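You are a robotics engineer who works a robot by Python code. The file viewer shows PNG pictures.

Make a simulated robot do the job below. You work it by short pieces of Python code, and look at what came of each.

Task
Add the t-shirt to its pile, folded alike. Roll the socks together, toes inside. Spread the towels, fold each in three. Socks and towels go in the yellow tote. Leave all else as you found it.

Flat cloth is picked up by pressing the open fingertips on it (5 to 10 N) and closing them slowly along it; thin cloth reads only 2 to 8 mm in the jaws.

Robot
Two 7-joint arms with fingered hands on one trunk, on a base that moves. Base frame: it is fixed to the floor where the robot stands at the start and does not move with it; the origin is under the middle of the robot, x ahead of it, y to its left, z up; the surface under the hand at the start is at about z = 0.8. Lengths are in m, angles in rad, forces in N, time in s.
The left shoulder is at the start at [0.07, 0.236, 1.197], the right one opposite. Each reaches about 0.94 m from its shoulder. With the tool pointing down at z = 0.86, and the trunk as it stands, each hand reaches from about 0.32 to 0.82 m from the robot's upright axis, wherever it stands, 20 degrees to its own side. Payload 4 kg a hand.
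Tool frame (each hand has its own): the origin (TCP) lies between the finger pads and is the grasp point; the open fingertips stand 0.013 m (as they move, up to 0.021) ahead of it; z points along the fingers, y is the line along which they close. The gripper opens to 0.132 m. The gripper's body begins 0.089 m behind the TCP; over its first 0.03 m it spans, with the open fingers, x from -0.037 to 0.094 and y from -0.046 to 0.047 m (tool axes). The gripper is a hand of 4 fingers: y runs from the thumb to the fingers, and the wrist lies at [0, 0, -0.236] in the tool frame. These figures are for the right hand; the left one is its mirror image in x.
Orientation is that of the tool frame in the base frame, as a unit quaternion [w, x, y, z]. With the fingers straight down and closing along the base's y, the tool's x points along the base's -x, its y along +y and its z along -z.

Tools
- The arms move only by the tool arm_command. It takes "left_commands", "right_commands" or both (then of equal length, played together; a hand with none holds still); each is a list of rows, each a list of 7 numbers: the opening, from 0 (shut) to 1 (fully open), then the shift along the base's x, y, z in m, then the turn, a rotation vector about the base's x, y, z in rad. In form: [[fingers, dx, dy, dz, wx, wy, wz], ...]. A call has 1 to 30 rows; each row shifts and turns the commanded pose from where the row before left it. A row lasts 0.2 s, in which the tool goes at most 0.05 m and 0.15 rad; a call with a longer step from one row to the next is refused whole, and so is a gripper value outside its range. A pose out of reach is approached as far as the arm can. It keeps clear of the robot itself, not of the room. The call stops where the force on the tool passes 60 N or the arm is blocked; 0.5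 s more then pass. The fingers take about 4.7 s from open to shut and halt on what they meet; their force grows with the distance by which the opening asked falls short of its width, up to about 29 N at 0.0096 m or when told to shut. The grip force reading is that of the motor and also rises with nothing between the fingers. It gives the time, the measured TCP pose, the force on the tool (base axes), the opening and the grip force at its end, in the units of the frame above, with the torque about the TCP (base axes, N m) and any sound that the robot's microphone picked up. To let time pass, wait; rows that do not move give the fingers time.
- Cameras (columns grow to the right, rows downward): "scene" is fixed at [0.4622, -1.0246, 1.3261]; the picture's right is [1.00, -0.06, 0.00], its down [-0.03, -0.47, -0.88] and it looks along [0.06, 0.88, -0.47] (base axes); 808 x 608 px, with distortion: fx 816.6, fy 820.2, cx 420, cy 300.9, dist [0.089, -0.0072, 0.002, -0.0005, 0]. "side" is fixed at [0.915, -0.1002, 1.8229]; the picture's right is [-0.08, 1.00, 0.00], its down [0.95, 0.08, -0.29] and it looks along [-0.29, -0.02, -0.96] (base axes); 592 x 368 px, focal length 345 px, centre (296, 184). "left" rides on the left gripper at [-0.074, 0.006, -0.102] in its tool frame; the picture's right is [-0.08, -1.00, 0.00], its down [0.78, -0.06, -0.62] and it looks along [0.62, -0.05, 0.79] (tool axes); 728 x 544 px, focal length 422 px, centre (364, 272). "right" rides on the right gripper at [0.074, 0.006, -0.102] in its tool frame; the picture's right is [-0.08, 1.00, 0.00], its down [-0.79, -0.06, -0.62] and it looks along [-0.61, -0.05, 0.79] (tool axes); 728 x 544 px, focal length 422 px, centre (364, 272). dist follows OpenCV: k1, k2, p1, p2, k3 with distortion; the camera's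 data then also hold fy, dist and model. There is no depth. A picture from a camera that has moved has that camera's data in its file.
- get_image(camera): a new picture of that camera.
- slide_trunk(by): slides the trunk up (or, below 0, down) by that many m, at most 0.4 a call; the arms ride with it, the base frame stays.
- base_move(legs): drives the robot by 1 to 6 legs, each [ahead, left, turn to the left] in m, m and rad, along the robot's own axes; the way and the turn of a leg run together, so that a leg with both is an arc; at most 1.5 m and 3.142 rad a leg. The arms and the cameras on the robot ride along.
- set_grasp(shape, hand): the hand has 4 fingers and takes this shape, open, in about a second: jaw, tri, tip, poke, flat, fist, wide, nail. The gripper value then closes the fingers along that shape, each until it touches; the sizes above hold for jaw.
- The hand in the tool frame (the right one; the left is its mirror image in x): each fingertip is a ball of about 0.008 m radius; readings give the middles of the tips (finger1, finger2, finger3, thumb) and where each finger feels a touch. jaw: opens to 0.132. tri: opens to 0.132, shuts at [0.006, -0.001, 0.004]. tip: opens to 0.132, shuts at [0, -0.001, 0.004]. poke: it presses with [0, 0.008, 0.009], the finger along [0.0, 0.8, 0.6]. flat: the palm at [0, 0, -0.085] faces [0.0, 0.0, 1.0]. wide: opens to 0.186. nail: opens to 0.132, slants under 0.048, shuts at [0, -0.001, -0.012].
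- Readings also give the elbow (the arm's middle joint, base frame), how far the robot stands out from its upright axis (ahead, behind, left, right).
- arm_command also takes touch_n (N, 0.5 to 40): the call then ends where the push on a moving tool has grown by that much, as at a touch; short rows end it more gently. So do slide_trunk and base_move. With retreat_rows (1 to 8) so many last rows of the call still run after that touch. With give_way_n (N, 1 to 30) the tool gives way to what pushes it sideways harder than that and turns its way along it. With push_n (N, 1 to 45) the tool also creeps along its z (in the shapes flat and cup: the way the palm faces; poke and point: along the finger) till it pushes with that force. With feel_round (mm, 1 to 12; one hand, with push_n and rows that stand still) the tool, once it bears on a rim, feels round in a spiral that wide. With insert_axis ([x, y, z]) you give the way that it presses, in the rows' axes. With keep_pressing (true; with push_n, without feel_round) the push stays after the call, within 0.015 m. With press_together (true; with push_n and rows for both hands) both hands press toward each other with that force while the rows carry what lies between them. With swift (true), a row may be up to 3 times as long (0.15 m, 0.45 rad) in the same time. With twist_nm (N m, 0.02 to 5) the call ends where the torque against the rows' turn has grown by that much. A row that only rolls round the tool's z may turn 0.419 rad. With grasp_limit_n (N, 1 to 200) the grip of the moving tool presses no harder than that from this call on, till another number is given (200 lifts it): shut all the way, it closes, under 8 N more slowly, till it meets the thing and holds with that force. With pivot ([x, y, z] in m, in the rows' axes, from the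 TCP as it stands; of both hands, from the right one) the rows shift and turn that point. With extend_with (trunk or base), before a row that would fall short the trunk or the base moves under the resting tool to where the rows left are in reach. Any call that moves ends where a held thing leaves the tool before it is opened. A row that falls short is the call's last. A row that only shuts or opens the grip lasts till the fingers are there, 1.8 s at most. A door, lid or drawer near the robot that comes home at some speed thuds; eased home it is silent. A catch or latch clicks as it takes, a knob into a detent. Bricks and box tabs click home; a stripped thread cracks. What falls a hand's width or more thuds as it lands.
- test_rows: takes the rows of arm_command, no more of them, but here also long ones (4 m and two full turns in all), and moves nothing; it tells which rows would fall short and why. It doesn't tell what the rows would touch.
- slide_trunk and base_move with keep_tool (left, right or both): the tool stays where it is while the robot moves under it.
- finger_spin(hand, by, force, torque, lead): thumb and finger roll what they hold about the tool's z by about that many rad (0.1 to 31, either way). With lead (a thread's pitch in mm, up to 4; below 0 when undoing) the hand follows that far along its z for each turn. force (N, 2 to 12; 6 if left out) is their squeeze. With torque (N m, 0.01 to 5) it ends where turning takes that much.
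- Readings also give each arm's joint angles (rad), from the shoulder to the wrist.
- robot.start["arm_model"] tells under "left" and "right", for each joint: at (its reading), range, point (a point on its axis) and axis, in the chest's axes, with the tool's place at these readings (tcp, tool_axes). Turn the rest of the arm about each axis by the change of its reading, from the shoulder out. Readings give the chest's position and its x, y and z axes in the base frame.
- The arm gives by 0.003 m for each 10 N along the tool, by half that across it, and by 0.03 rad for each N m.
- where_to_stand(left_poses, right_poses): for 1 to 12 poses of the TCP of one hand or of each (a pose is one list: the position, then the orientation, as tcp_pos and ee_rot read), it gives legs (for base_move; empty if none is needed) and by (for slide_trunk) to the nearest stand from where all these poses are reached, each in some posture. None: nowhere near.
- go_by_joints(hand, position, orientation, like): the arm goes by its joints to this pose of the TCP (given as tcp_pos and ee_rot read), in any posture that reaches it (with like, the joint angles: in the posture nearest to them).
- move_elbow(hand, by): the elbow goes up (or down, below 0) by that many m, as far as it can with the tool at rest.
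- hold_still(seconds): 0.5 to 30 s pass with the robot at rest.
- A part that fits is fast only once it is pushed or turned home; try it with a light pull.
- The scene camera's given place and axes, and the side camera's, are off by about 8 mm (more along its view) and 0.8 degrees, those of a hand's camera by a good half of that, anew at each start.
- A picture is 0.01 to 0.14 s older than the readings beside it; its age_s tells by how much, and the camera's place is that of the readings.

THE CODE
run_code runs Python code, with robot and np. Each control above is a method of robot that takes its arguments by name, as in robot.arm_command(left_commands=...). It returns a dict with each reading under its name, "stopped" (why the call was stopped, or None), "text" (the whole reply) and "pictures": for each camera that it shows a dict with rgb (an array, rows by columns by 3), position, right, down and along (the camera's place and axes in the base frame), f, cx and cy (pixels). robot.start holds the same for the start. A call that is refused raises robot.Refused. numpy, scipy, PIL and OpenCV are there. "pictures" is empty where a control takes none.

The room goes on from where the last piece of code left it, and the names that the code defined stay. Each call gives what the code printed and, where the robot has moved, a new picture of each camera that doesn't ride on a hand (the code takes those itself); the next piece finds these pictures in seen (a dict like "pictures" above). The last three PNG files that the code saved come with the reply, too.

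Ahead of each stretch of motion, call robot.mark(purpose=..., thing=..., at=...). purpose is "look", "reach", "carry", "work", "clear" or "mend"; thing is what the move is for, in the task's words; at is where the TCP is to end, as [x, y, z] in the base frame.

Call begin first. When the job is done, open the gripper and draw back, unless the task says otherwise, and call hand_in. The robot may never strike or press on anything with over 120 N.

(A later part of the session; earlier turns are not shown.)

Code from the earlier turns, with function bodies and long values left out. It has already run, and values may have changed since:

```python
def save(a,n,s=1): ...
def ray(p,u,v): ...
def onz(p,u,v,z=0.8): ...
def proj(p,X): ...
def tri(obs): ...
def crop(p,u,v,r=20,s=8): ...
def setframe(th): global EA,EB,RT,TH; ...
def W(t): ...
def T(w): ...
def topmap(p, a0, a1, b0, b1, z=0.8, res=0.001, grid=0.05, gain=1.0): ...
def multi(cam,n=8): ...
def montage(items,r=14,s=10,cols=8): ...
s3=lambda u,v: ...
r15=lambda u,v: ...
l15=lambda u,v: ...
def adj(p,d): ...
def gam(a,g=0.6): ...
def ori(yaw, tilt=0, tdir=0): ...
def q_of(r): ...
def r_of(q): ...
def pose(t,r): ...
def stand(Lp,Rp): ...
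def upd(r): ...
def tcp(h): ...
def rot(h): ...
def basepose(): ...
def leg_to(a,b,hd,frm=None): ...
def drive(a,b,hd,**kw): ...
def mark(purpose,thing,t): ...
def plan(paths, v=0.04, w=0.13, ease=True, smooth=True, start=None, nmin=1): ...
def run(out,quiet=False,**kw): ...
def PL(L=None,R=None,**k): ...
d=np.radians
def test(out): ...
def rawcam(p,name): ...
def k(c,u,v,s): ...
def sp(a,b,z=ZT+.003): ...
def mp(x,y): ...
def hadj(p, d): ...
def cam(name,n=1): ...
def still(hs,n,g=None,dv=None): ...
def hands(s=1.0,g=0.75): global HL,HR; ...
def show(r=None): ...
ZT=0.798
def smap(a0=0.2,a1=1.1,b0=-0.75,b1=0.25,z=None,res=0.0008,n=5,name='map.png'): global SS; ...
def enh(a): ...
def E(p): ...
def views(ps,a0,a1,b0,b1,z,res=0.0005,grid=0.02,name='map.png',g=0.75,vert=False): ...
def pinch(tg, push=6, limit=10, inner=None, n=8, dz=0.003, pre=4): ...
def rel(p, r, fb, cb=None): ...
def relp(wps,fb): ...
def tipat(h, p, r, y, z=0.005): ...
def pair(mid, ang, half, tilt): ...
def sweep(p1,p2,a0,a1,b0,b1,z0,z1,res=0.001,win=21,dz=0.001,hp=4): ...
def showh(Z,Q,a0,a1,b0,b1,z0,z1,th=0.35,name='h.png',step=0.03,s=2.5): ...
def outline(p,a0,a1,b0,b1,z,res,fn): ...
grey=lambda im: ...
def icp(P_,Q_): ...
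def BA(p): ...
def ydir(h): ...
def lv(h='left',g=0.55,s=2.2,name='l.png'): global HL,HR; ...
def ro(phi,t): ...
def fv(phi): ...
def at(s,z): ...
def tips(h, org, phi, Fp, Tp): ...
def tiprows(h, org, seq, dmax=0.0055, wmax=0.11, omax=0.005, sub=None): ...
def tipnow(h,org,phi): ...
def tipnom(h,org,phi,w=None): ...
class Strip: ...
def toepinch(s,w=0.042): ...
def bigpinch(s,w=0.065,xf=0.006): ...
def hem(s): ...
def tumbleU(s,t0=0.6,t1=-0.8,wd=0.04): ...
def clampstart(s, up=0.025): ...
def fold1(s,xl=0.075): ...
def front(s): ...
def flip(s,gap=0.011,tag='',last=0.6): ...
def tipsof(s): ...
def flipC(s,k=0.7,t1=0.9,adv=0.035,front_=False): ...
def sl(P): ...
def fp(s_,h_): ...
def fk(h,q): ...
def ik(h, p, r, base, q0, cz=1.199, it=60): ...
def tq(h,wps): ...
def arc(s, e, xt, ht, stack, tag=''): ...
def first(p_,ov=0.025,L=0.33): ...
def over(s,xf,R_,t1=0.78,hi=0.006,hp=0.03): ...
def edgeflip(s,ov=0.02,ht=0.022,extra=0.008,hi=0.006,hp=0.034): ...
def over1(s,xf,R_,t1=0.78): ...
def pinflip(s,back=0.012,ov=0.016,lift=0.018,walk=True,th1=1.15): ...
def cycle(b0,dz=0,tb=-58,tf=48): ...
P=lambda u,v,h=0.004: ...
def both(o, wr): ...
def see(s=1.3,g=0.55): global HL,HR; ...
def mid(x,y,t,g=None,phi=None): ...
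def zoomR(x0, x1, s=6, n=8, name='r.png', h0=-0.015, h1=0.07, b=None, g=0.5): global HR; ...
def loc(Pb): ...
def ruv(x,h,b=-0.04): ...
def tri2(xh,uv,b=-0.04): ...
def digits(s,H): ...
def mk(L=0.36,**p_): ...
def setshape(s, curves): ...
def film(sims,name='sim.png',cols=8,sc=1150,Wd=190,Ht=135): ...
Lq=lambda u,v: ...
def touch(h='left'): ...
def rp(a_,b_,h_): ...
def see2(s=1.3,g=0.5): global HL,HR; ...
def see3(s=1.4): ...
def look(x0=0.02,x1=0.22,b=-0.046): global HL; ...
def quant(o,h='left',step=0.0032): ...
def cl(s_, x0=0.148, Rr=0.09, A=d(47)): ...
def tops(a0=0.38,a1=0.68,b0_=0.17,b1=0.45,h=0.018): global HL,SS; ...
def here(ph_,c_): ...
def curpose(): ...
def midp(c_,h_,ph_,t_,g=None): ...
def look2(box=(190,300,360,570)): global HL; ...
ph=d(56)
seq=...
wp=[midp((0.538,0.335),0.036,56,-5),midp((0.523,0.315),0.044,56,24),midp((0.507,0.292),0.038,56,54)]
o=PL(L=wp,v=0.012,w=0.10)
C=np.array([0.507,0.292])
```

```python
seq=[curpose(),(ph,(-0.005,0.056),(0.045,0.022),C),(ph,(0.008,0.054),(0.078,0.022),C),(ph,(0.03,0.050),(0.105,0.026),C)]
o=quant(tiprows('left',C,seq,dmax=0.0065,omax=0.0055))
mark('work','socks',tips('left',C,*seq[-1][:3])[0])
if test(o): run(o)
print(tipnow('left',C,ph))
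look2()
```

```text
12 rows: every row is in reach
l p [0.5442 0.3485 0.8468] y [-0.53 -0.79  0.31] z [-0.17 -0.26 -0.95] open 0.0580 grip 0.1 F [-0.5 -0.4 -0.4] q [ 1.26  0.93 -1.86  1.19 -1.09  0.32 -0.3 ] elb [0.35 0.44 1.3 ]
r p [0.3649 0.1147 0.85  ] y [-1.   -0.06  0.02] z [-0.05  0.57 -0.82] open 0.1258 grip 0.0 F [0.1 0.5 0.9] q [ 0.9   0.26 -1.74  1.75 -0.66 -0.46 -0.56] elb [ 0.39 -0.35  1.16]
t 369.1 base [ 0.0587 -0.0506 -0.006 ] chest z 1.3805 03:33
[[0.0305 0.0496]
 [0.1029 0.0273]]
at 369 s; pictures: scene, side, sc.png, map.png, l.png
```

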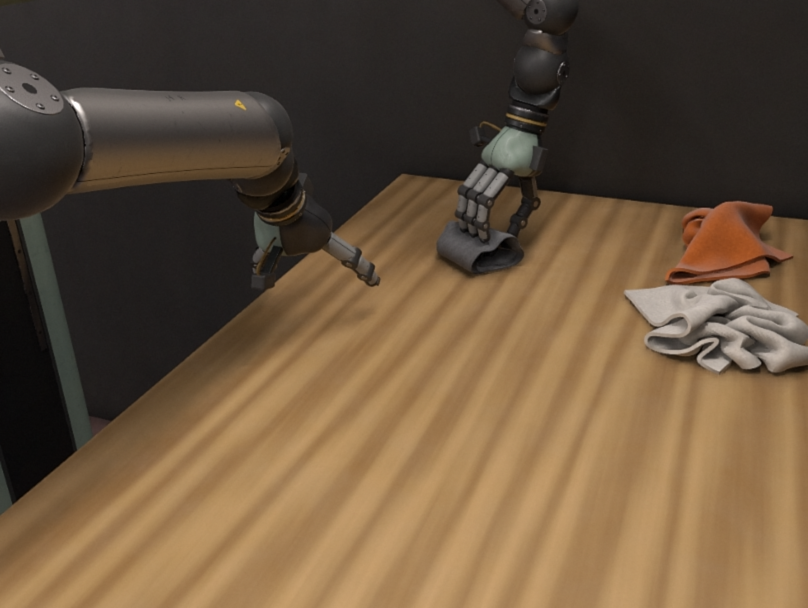

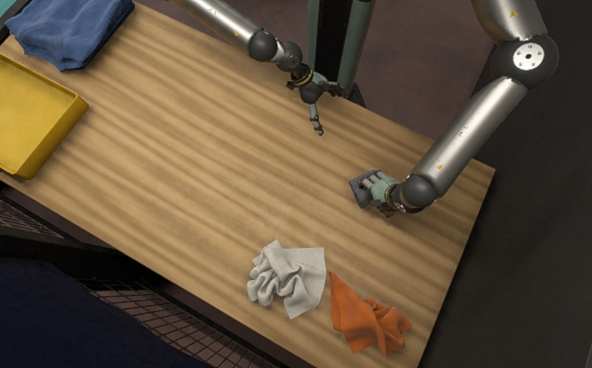

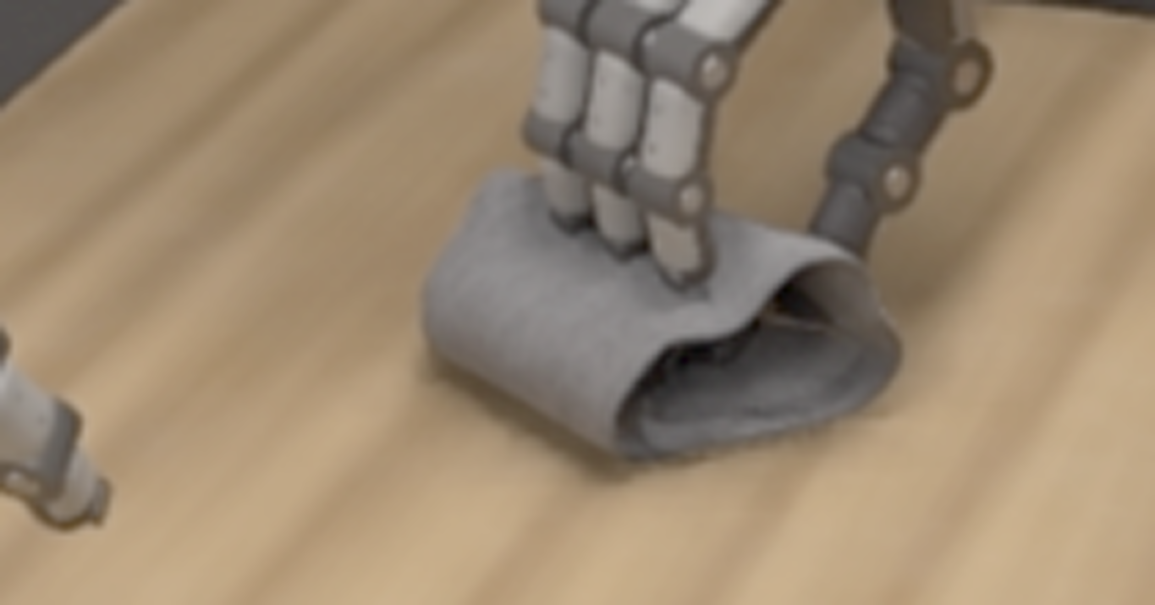

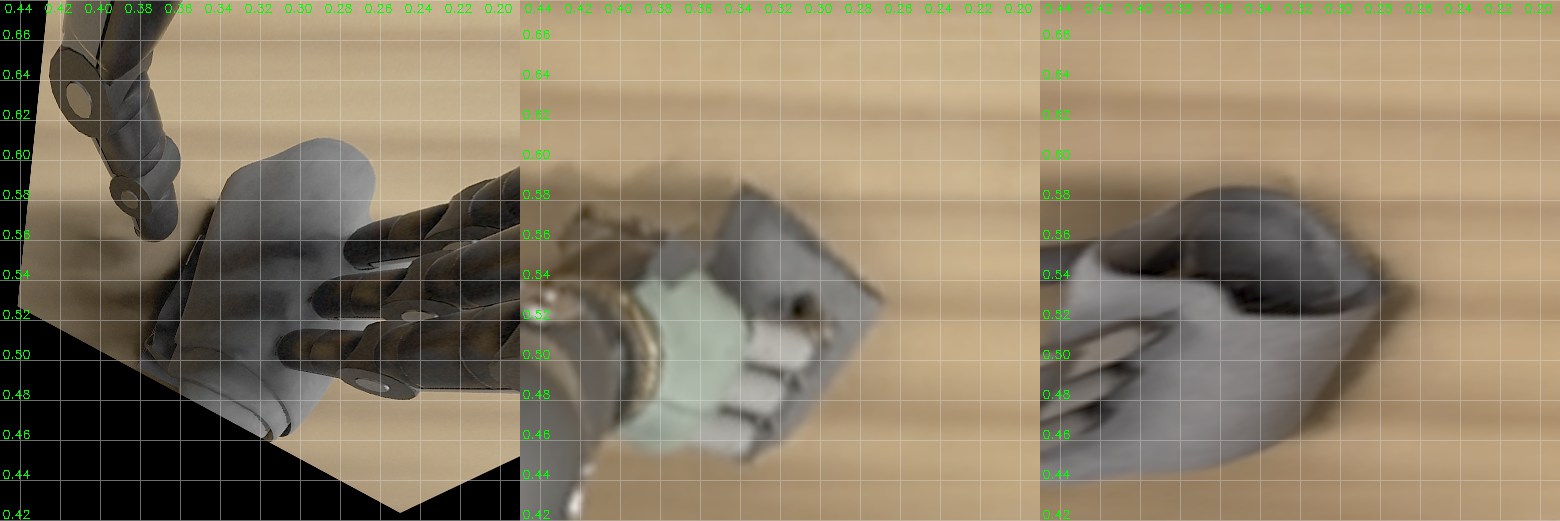

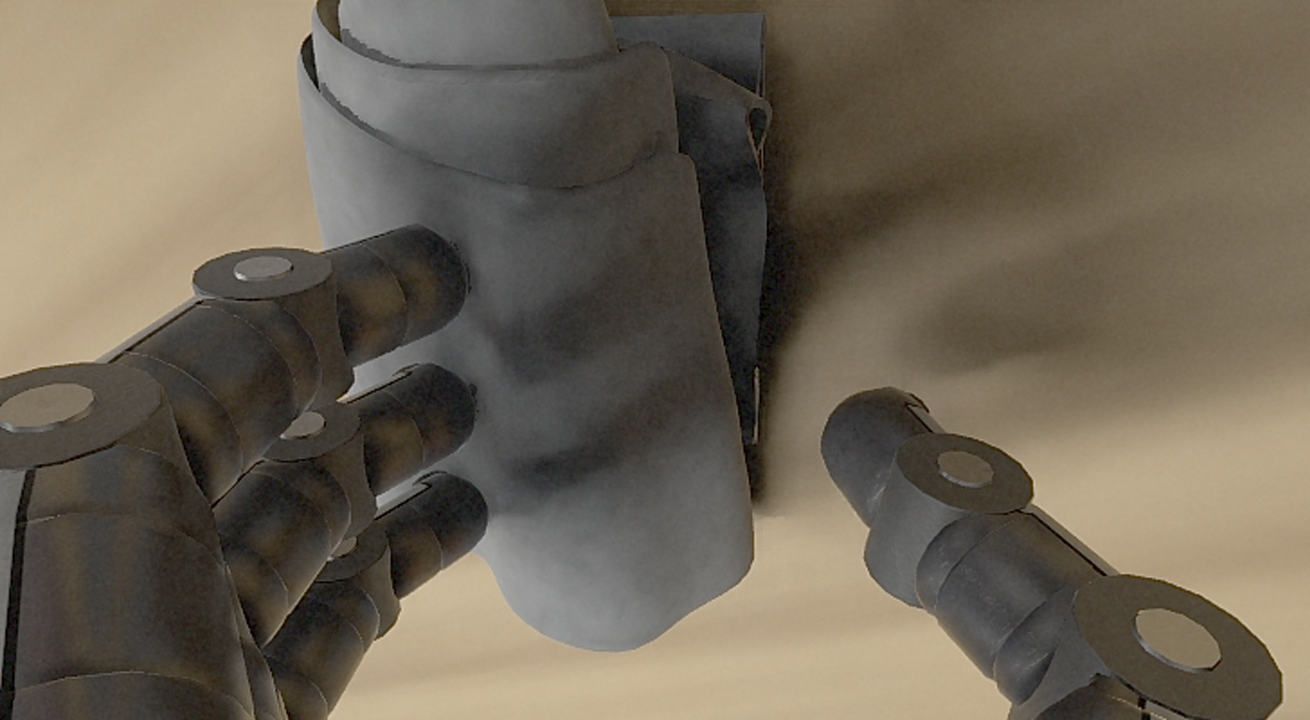

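```python
seq=[curpose(),(ph,(0.052,0.047),(0.128,0.030),C),(ph,(0.078,0.045),(0.154,0.032),C)]
o=quant(tiprows('left',C,seq,dmax=0.0055,omax=0.0055))
mark('work','socks',tips('left',C,*seq[-1][:3])[0])
if test(o): run(o)
print(tipnow('left',C,ph))
look2()
```

```text
10 rows: every row is in reach
l p [0.5717 0.3877 0.846 ] y [-0.55 -0.82  0.17] z [-0.09 -0.14 -0.99] open 0.0580 grip 0.1 F [-0.3 -0.5 -0.1] q [ 1.28  0.92 -1.87  1.15 -1.07  0.21 -0.32] elb [0.35 0.44 1.31]
r p [0.365  0.1147 0.85  ] y [-1.   -0.06  0.02] z [-0.05  0.57 -0.82] open 0.1258 grip 0.0 F [0.1 0.4 1.1] q [ 0.9   0.26 -1.74  1.75 -0.66 -0.46 -0.56] elb [ 0.39 -0.35  1.16]
t 371.6 base [ 0.0587 -0.0506 -0.006 ] chest z 1.3805 03:33
[[0.0779 0.0435]
 [0.1545 0.0314]]
at 372 s; pictures: scene, side, sc.png, map.png, l.png
```

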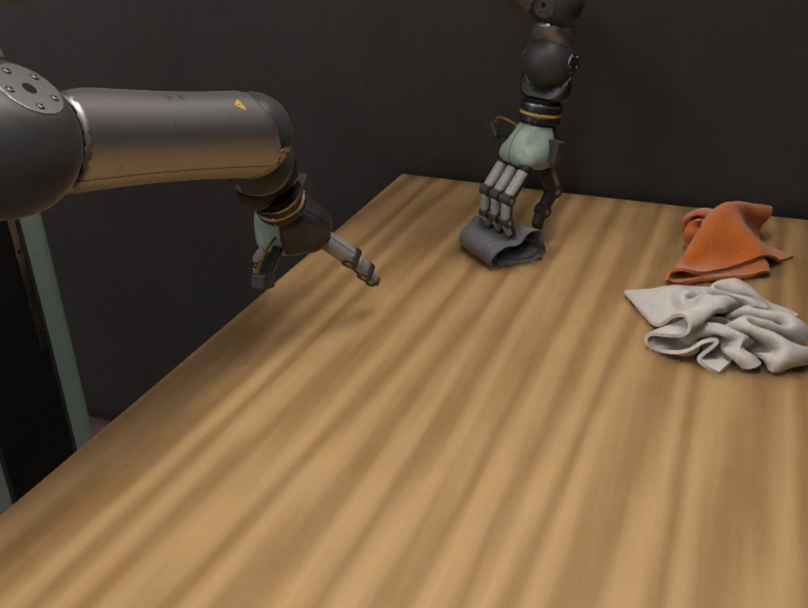

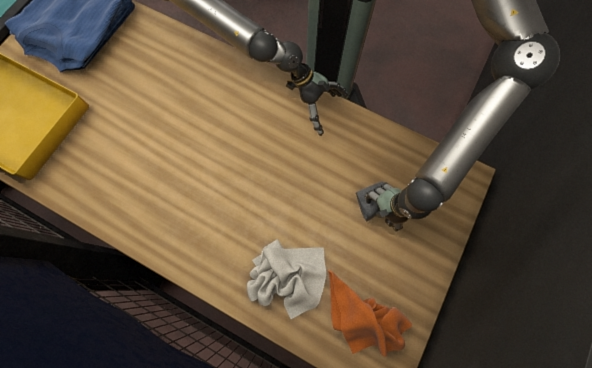

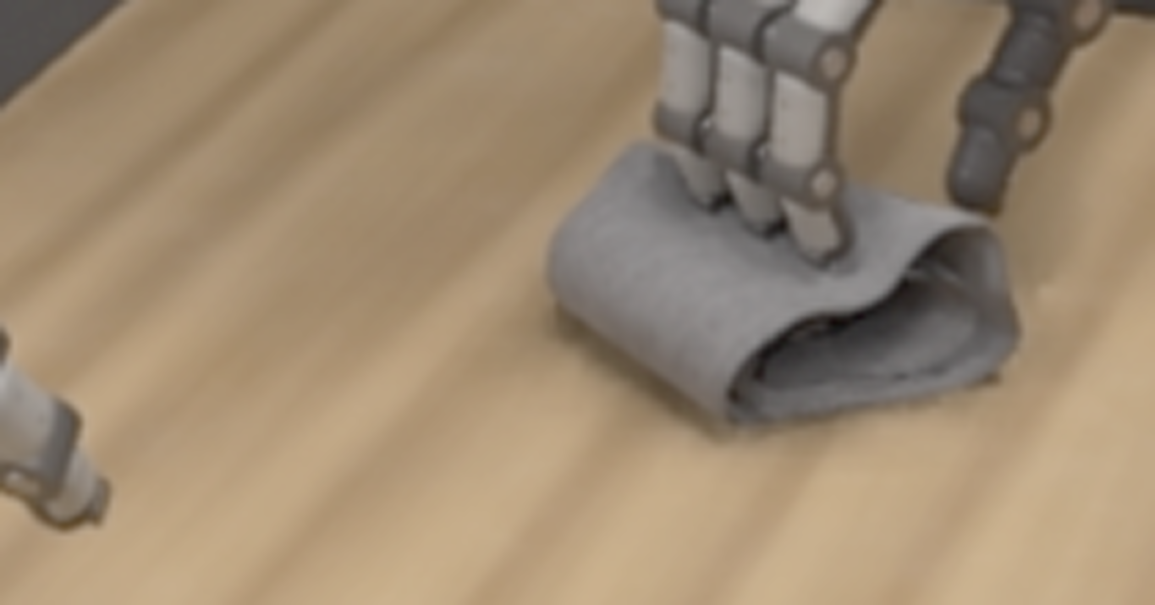

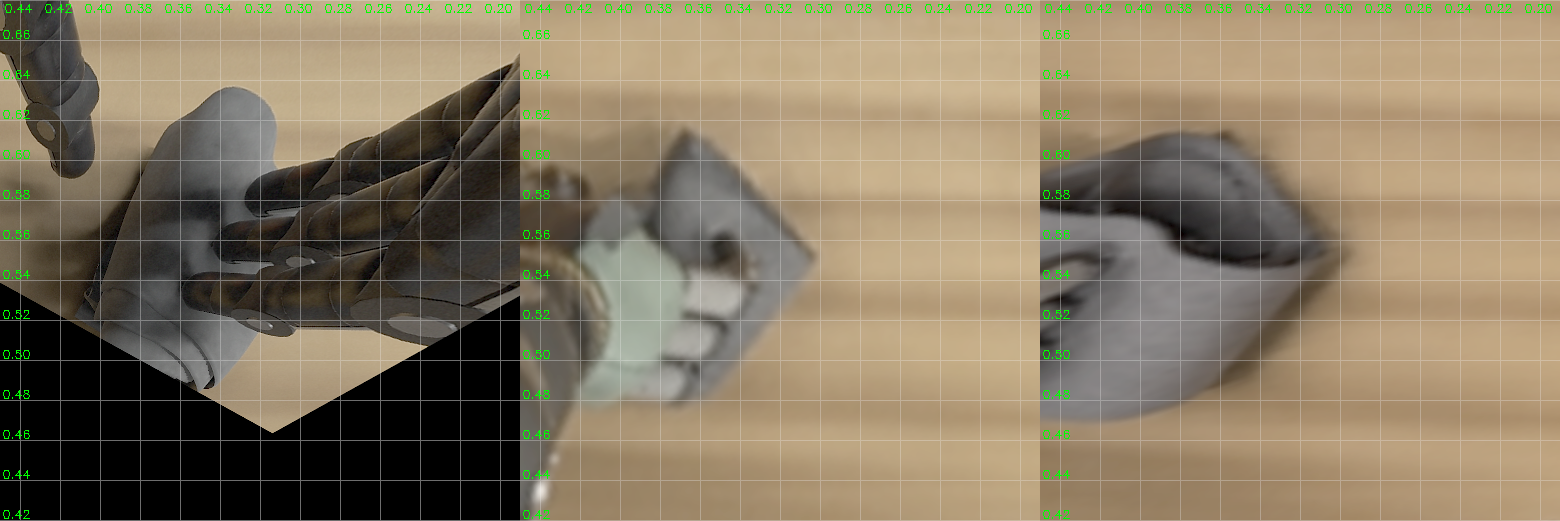

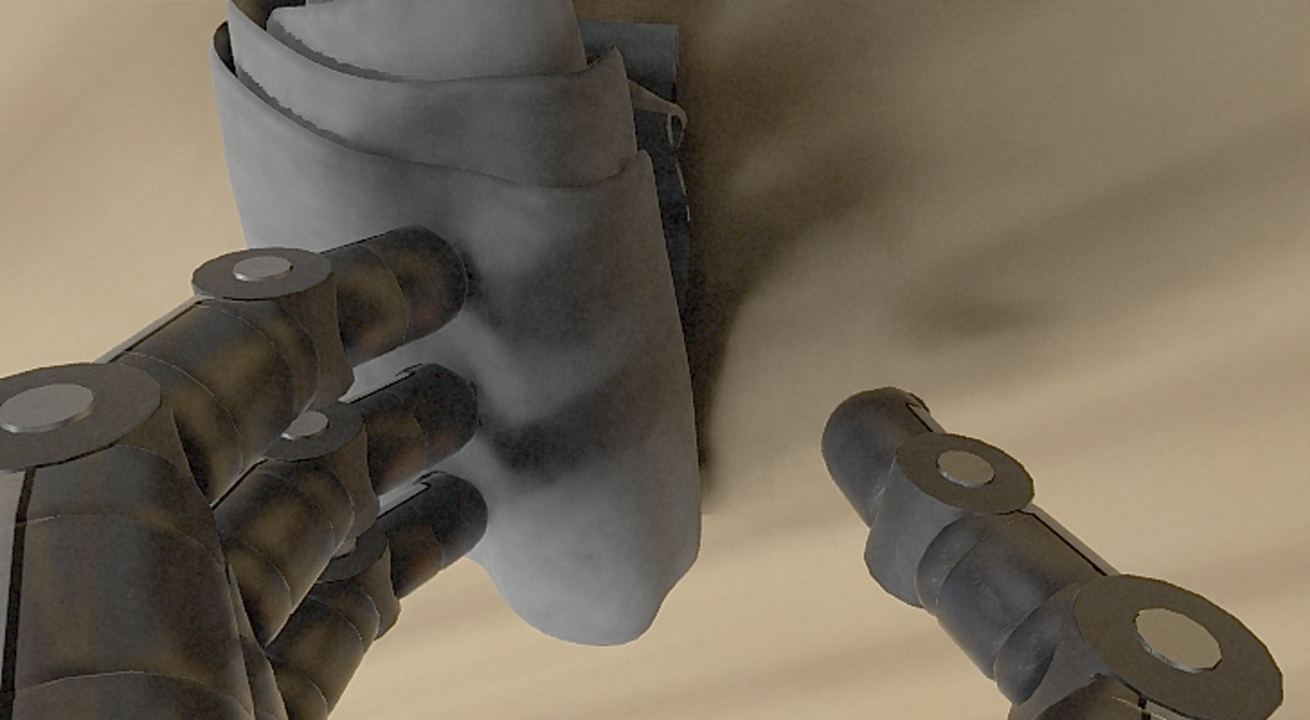

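```python
SS=cam('side',8);pc=cam('scene',8)
save(gam(pc['rgb'][185:385,600:808],0.8),'sc.png',5.5)
save(gam(topmap(SS,0.68,1.04,0.08,0.66,z=ZT+0.01,res=0.0004,grid=0.05),0.9),'map.png')
```

```text
at 372 s; pictures: sc.png, map.png
```

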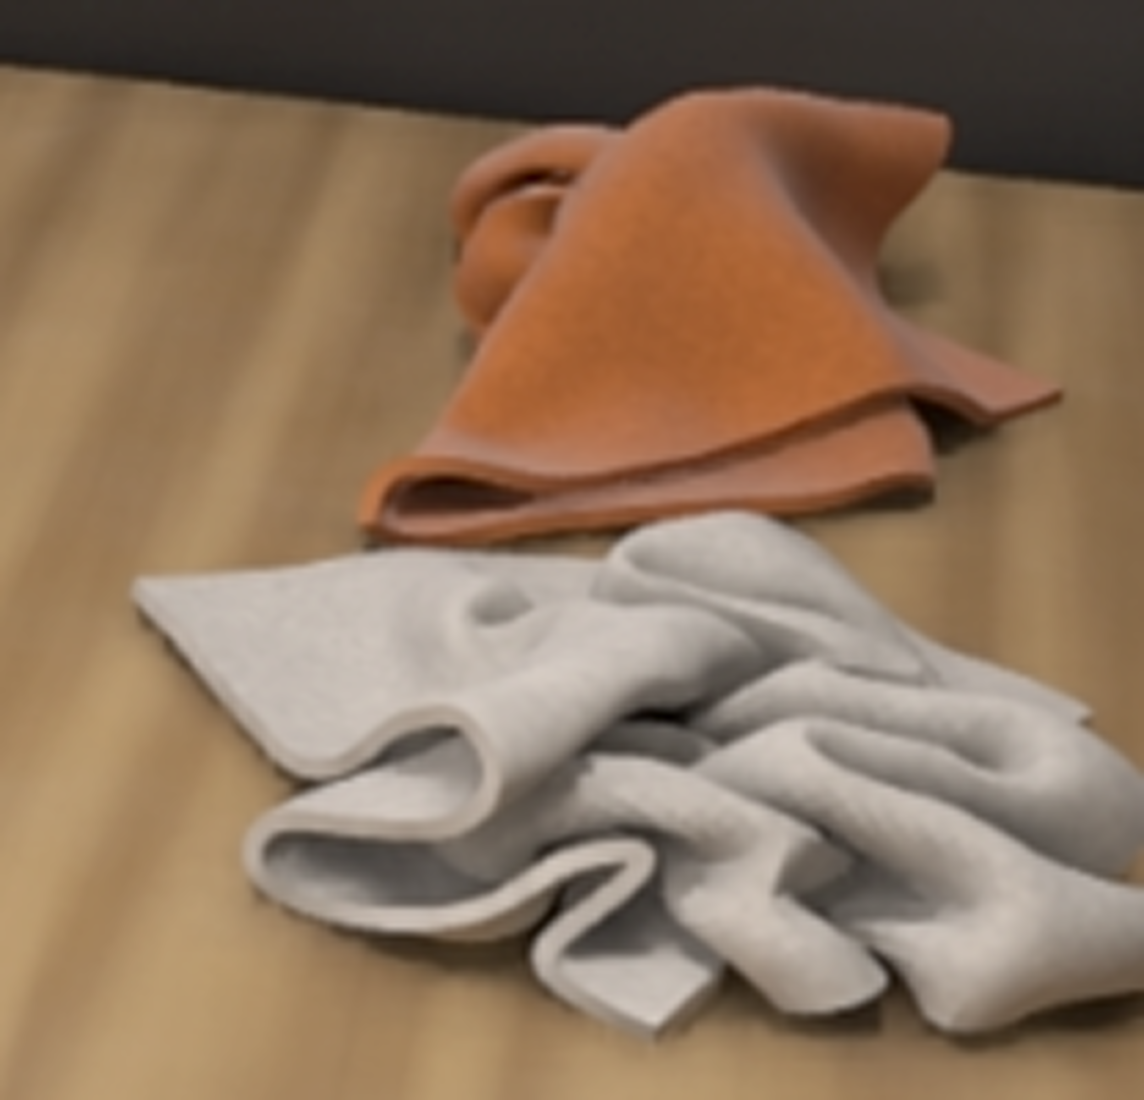

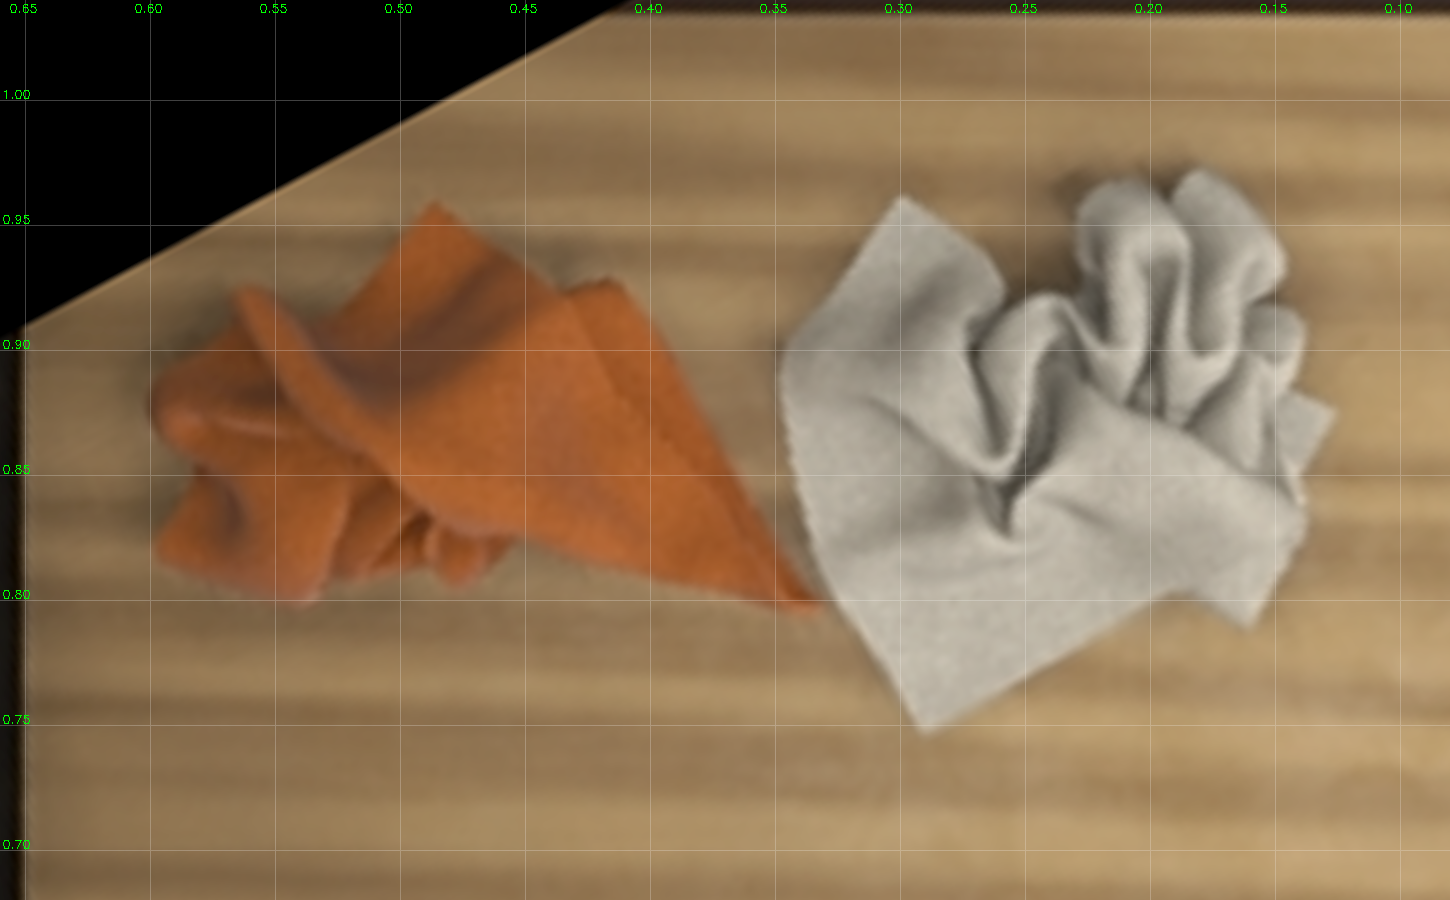

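```python
ph=d(57);C=np.array([0.549,0.361])
seq=[curpose(),(ph,(-0.008,0.064),(0.068,0.052),C),(ph,(-0.056,0.055),(0.054,0.058),C),(ph,(-0.060,0.03),(0.05,0.05),C)]
o=tiprows('left',C,seq,dmax=0.012,omax=0.012)
mark('reach','socks',tips('left',C,*seq[-1][:3])[0])
if test(o): run(o)
look2()
```

```text
7 rows: every row is in reach
l p [0.5456 0.3545 0.849 ] y [-0.53 -0.82 -0.19] z [ 0.1   0.16 -0.98] open 0.0871 grip 0.1 F [ 0.2 -0.4  0.1] q [ 1.3   1.01 -1.91  1.65 -1.01 -0.38  0.04] elb [0.33 0.46 1.31]
r p [0.365  0.1145 0.85  ] y [-1.   -0.06  0.02] z [-0.05  0.57 -0.82] open 0.1258 grip 0.0 F [-0.1  0.3  0.8] q [ 0.9   0.26 -1.74  1.74 -0.66 -0.46 -0.56] elb [ 0.39 -0.35  1.16]
t 373.6 base [ 0.0588 -0.0507 -0.006 ] chest z 1.3816 03:37
at 374 s; pictures: scene, side, sc.png, map.png, l.png
```

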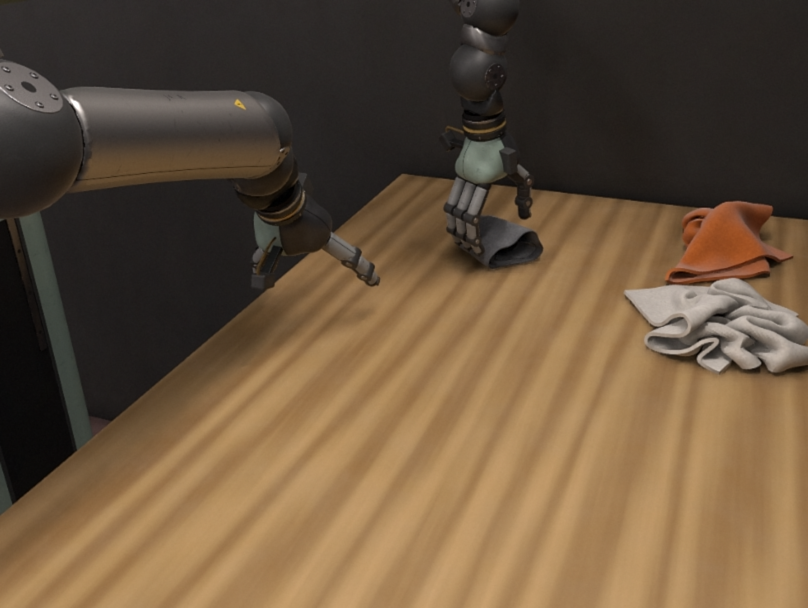

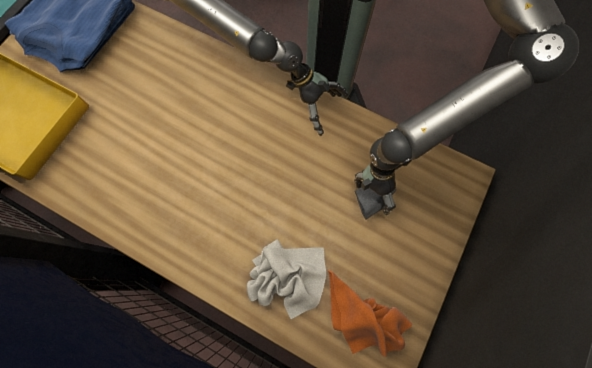

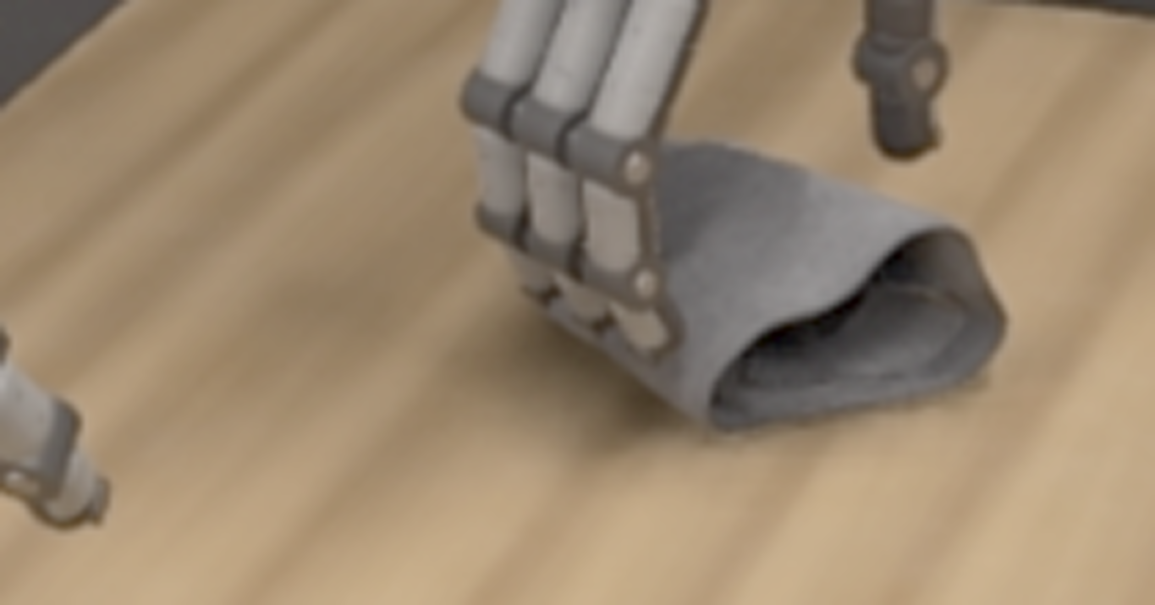

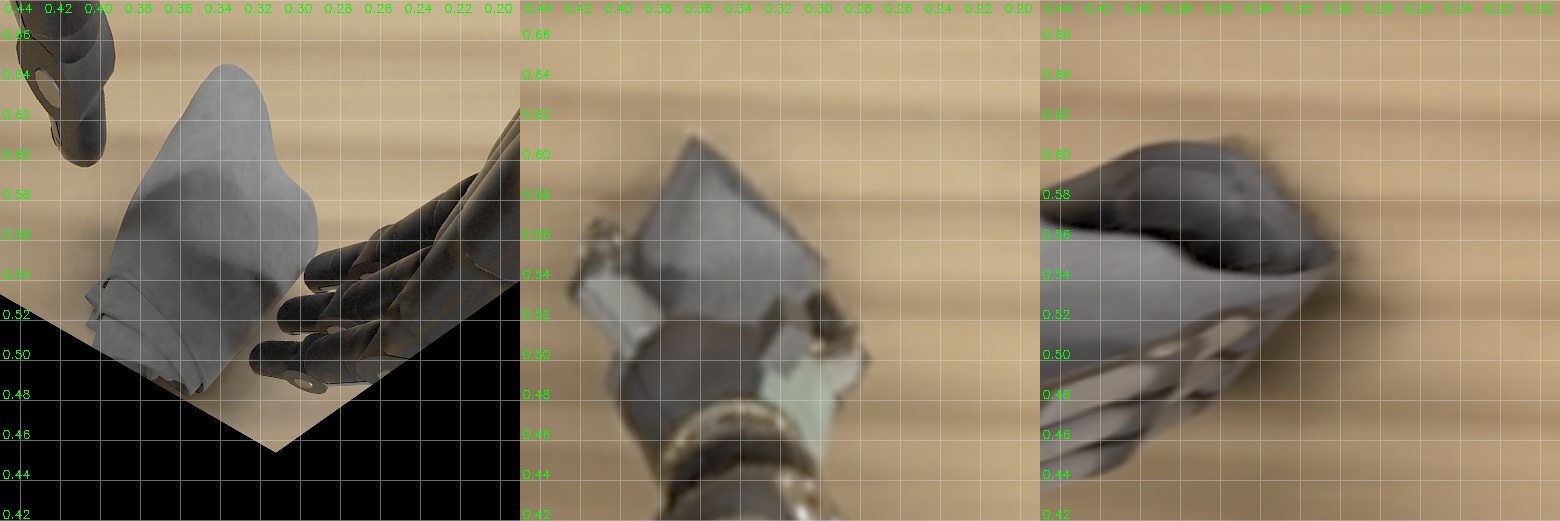

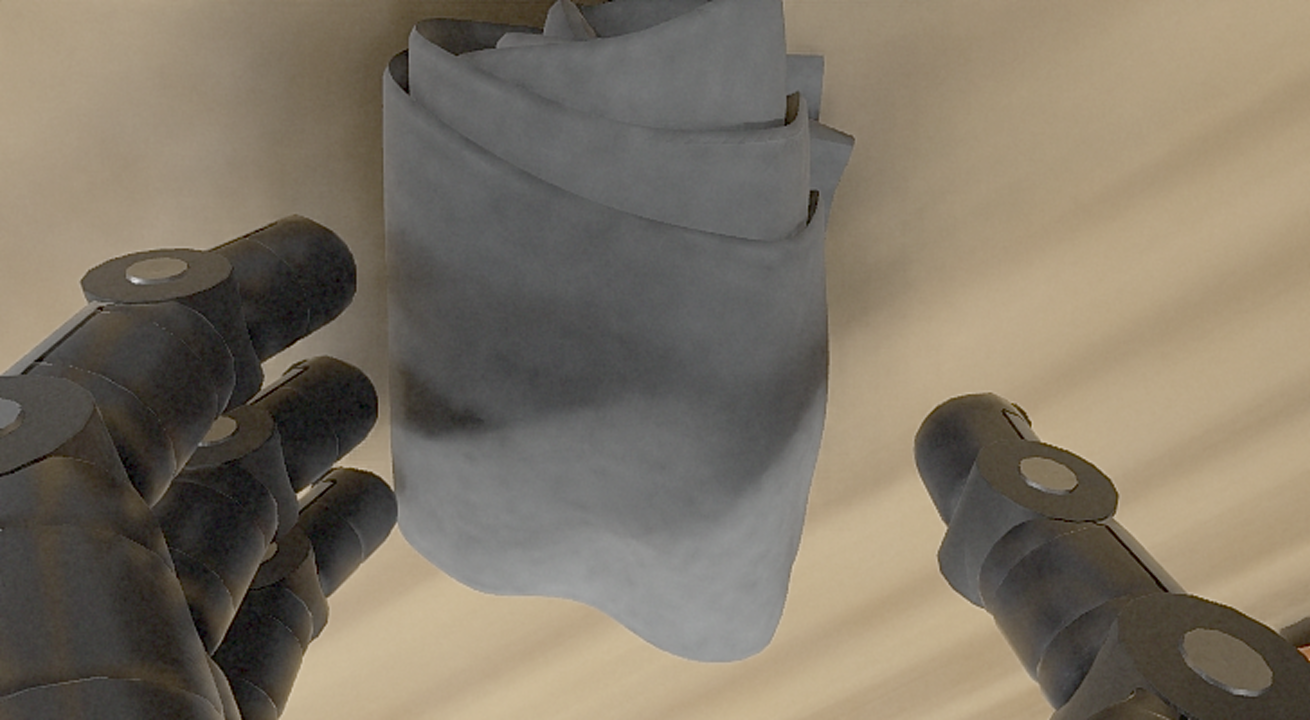

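```python
ph=d(56);C=np.array([0.545,0.357])
seq=[curpose(),(ph,(-0.056,0.0105),(0.047,0.033),C),(ph,(-0.027,0.012),(0.031,0.030),C),(ph,(-0.022,0.0135),(0.024,0.029),C)]
o=quant(tiprows('left',C,seq,dmax=0.0065,omax=0.0055))
mark('work','socks',tips('left',C,*seq[-1][:3])[0])
if test(o): run(o,grasp_limit_n=12)
pc=cam('scene',5);a1=gam(pc['rgb'][190:300,400:570],0.55)
wp=[midp((0.539,0.347),0.036,56,-5),midp((0.524,0.322),0.044,56,24),midp((0.507,0.295),0.038,56,54)]
o=PL(L=wp,v=0.012,w=0.10)
mark('work','socks',wp[-1][0])
if test(o): run(o)
C=np.array([0.507,0.295]);print(tipnow('left',C,ph))
look2()
pc=cam('scene',5);a2=gam(pc['rgb'][190:300,400:570],0.55);save(np.hstack([a1,a2]),'sc.png',4.5)
```

```text
16 rows: every row is in reach
l p [0.5436 0.3566 0.8279] y [-0.54 -0.78 -0.32] z [ 0.17  0.26 -0.95] open 0.0299 grip 7.2 F [ 0.2 -0.5  0.6] q [ 1.24  0.96 -1.95  1.66 -0.96 -0.56  0.07] elb [0.34 0.45 1.3 ]
r p [0.3649 0.1146 0.85  ] y [-1.   -0.06  0.02] z [-0.05  0.57 -0.82] open 0.1258 grip 0.1 F [0.  0.2 0.7] q [ 0.9   0.26 -1.74  1.74 -0.66 -0.46 -0.56] elb [ 0.39 -0.35  1.16]
t 377.3 base [ 0.0588 -0.0507 -0.006 ] chest z 1.3816 03:37
14 rows: every row is in reach
l p [0.5101 0.2985 0.8449] y [-0.33 -0.49  0.81] z [-0.45 -0.67 -0.59] open 0.0237 grip 0.3 F [-1.2  0.3 -1.2] q [ 1.13  0.47 -2.55  0.42 -0.85  1.62 -0.38] elb [0.41 0.32 1.22]
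r p [0.3649 0.1149 0.85  ] y [-1.   -0.06  0.02] z [-0.05  0.57 -0.82] open 0.1258 grip 0.2 F [-0.1  0.4  1. ] q [ 0.9   0.26 -1.74  1.75 -0.66 -0.46 -0.56] elb [ 0.39 -0.35  1.16]
t 380.9 base [ 0.0587 -0.0506 -0.006 ] chest z 1.3803 03:38
[[-0.0111  0.0538]
 [ 0.0157  0.0209]]
at 381 s; pictures: scene, side, map.png, l.png, sc.png
```

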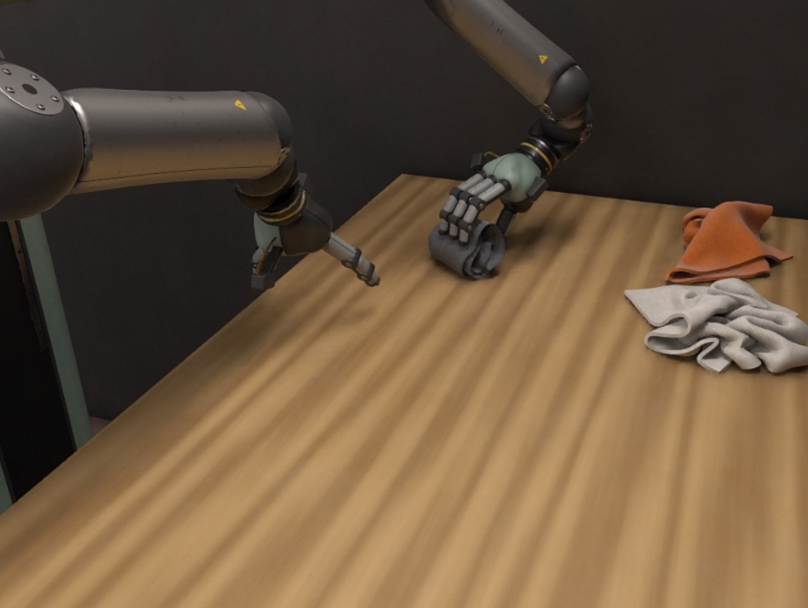

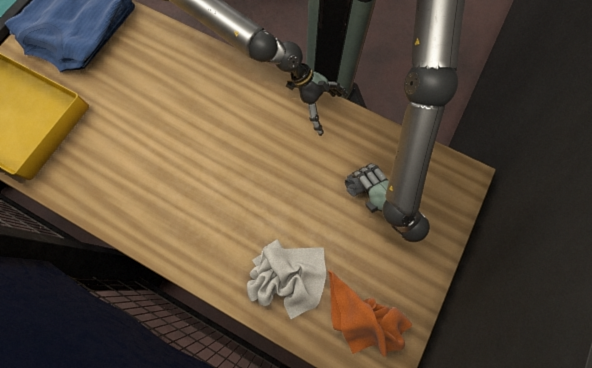

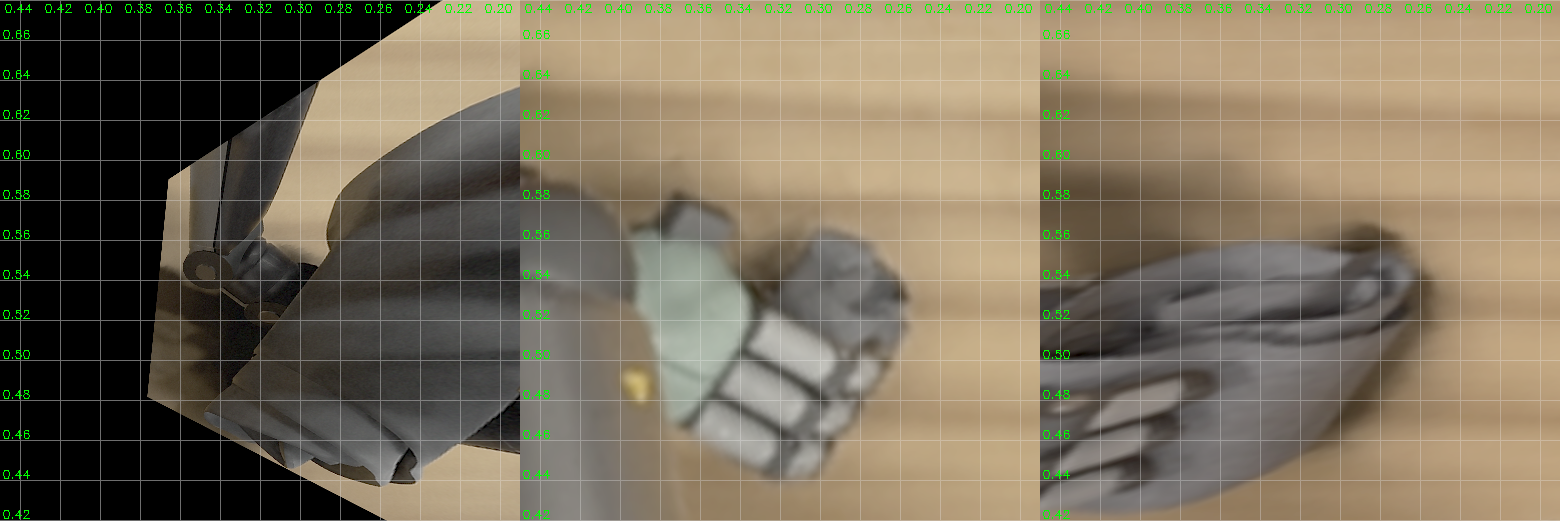

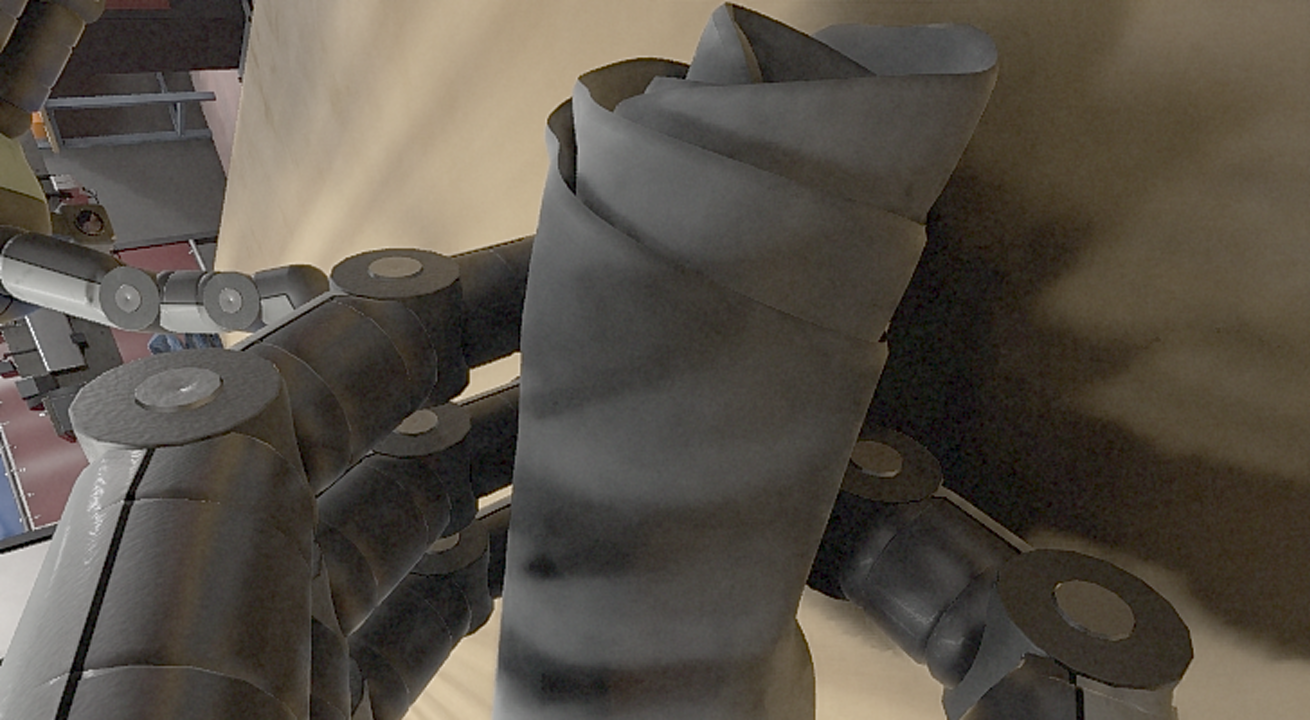

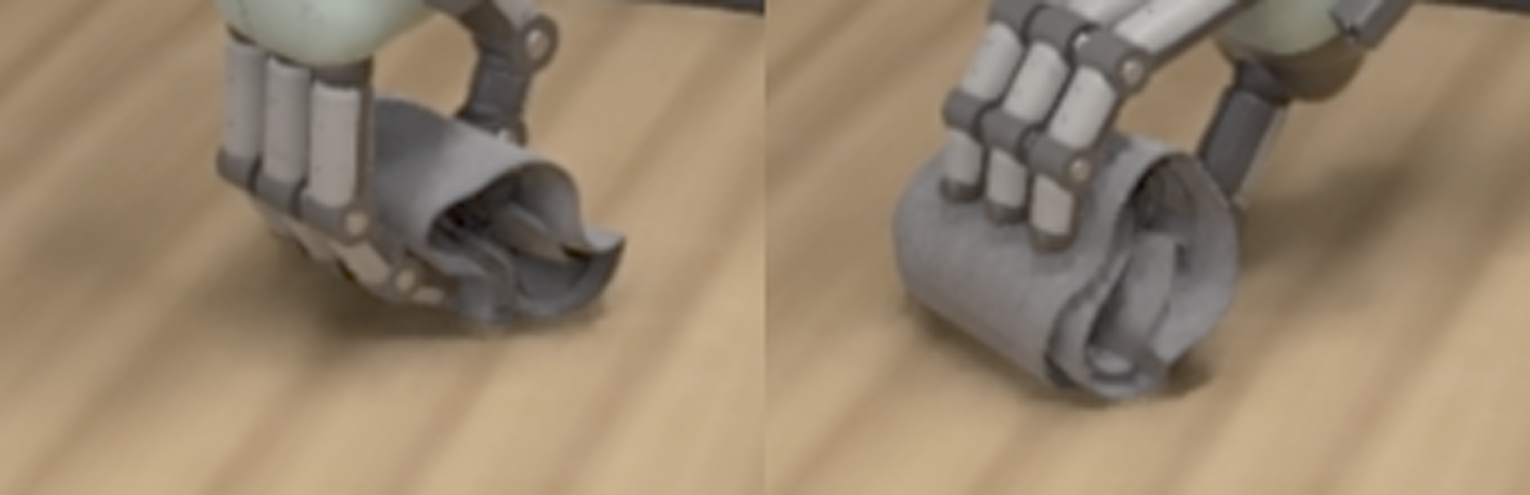

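```python
seq=[curpose(),(ph,(-0.005,0.056),(0.045,0.022),C),(ph,(0.008,0.054),(0.078,0.022),C),(ph,(0.028,0.050),(0.103,0.026),C)]
o=quant(tiprows('left',C,seq,dmax=0.0065,omax=0.0055))
mark('work','socks',tips('left',C,*seq[-1][:3])[0])
if test(o): run(o)
look2()
```

```text
12 rows: every row is in reach
l p [0.5437 0.3488 0.8465] y [-0.53 -0.79  0.3 ] z [-0.17 -0.25 -0.95] open 0.0582 grip 0.1 F [-0.4  0.1 -0.3] q [ 1.28  0.93 -1.9   1.21 -1.07  0.32 -0.28] elb [0.35 0.44 1.31]
r p [0.3648 0.1147 0.85  ] y [-1.   -0.06  0.02] z [-0.05  0.57 -0.82] open 0.1258 grip 0.0 F [0.2 0.5 0.5] q [ 0.9   0.26 -1.74  1.74 -0.66 -0.46 -0.56] elb [ 0.39 -0.35  1.16]
t 384.0 base [ 0.0588 -0.0507 -0.006 ] chest z 1.3817 03:39
at 384 s; pictures: scene, side, sc.png, map.png, l.png
```

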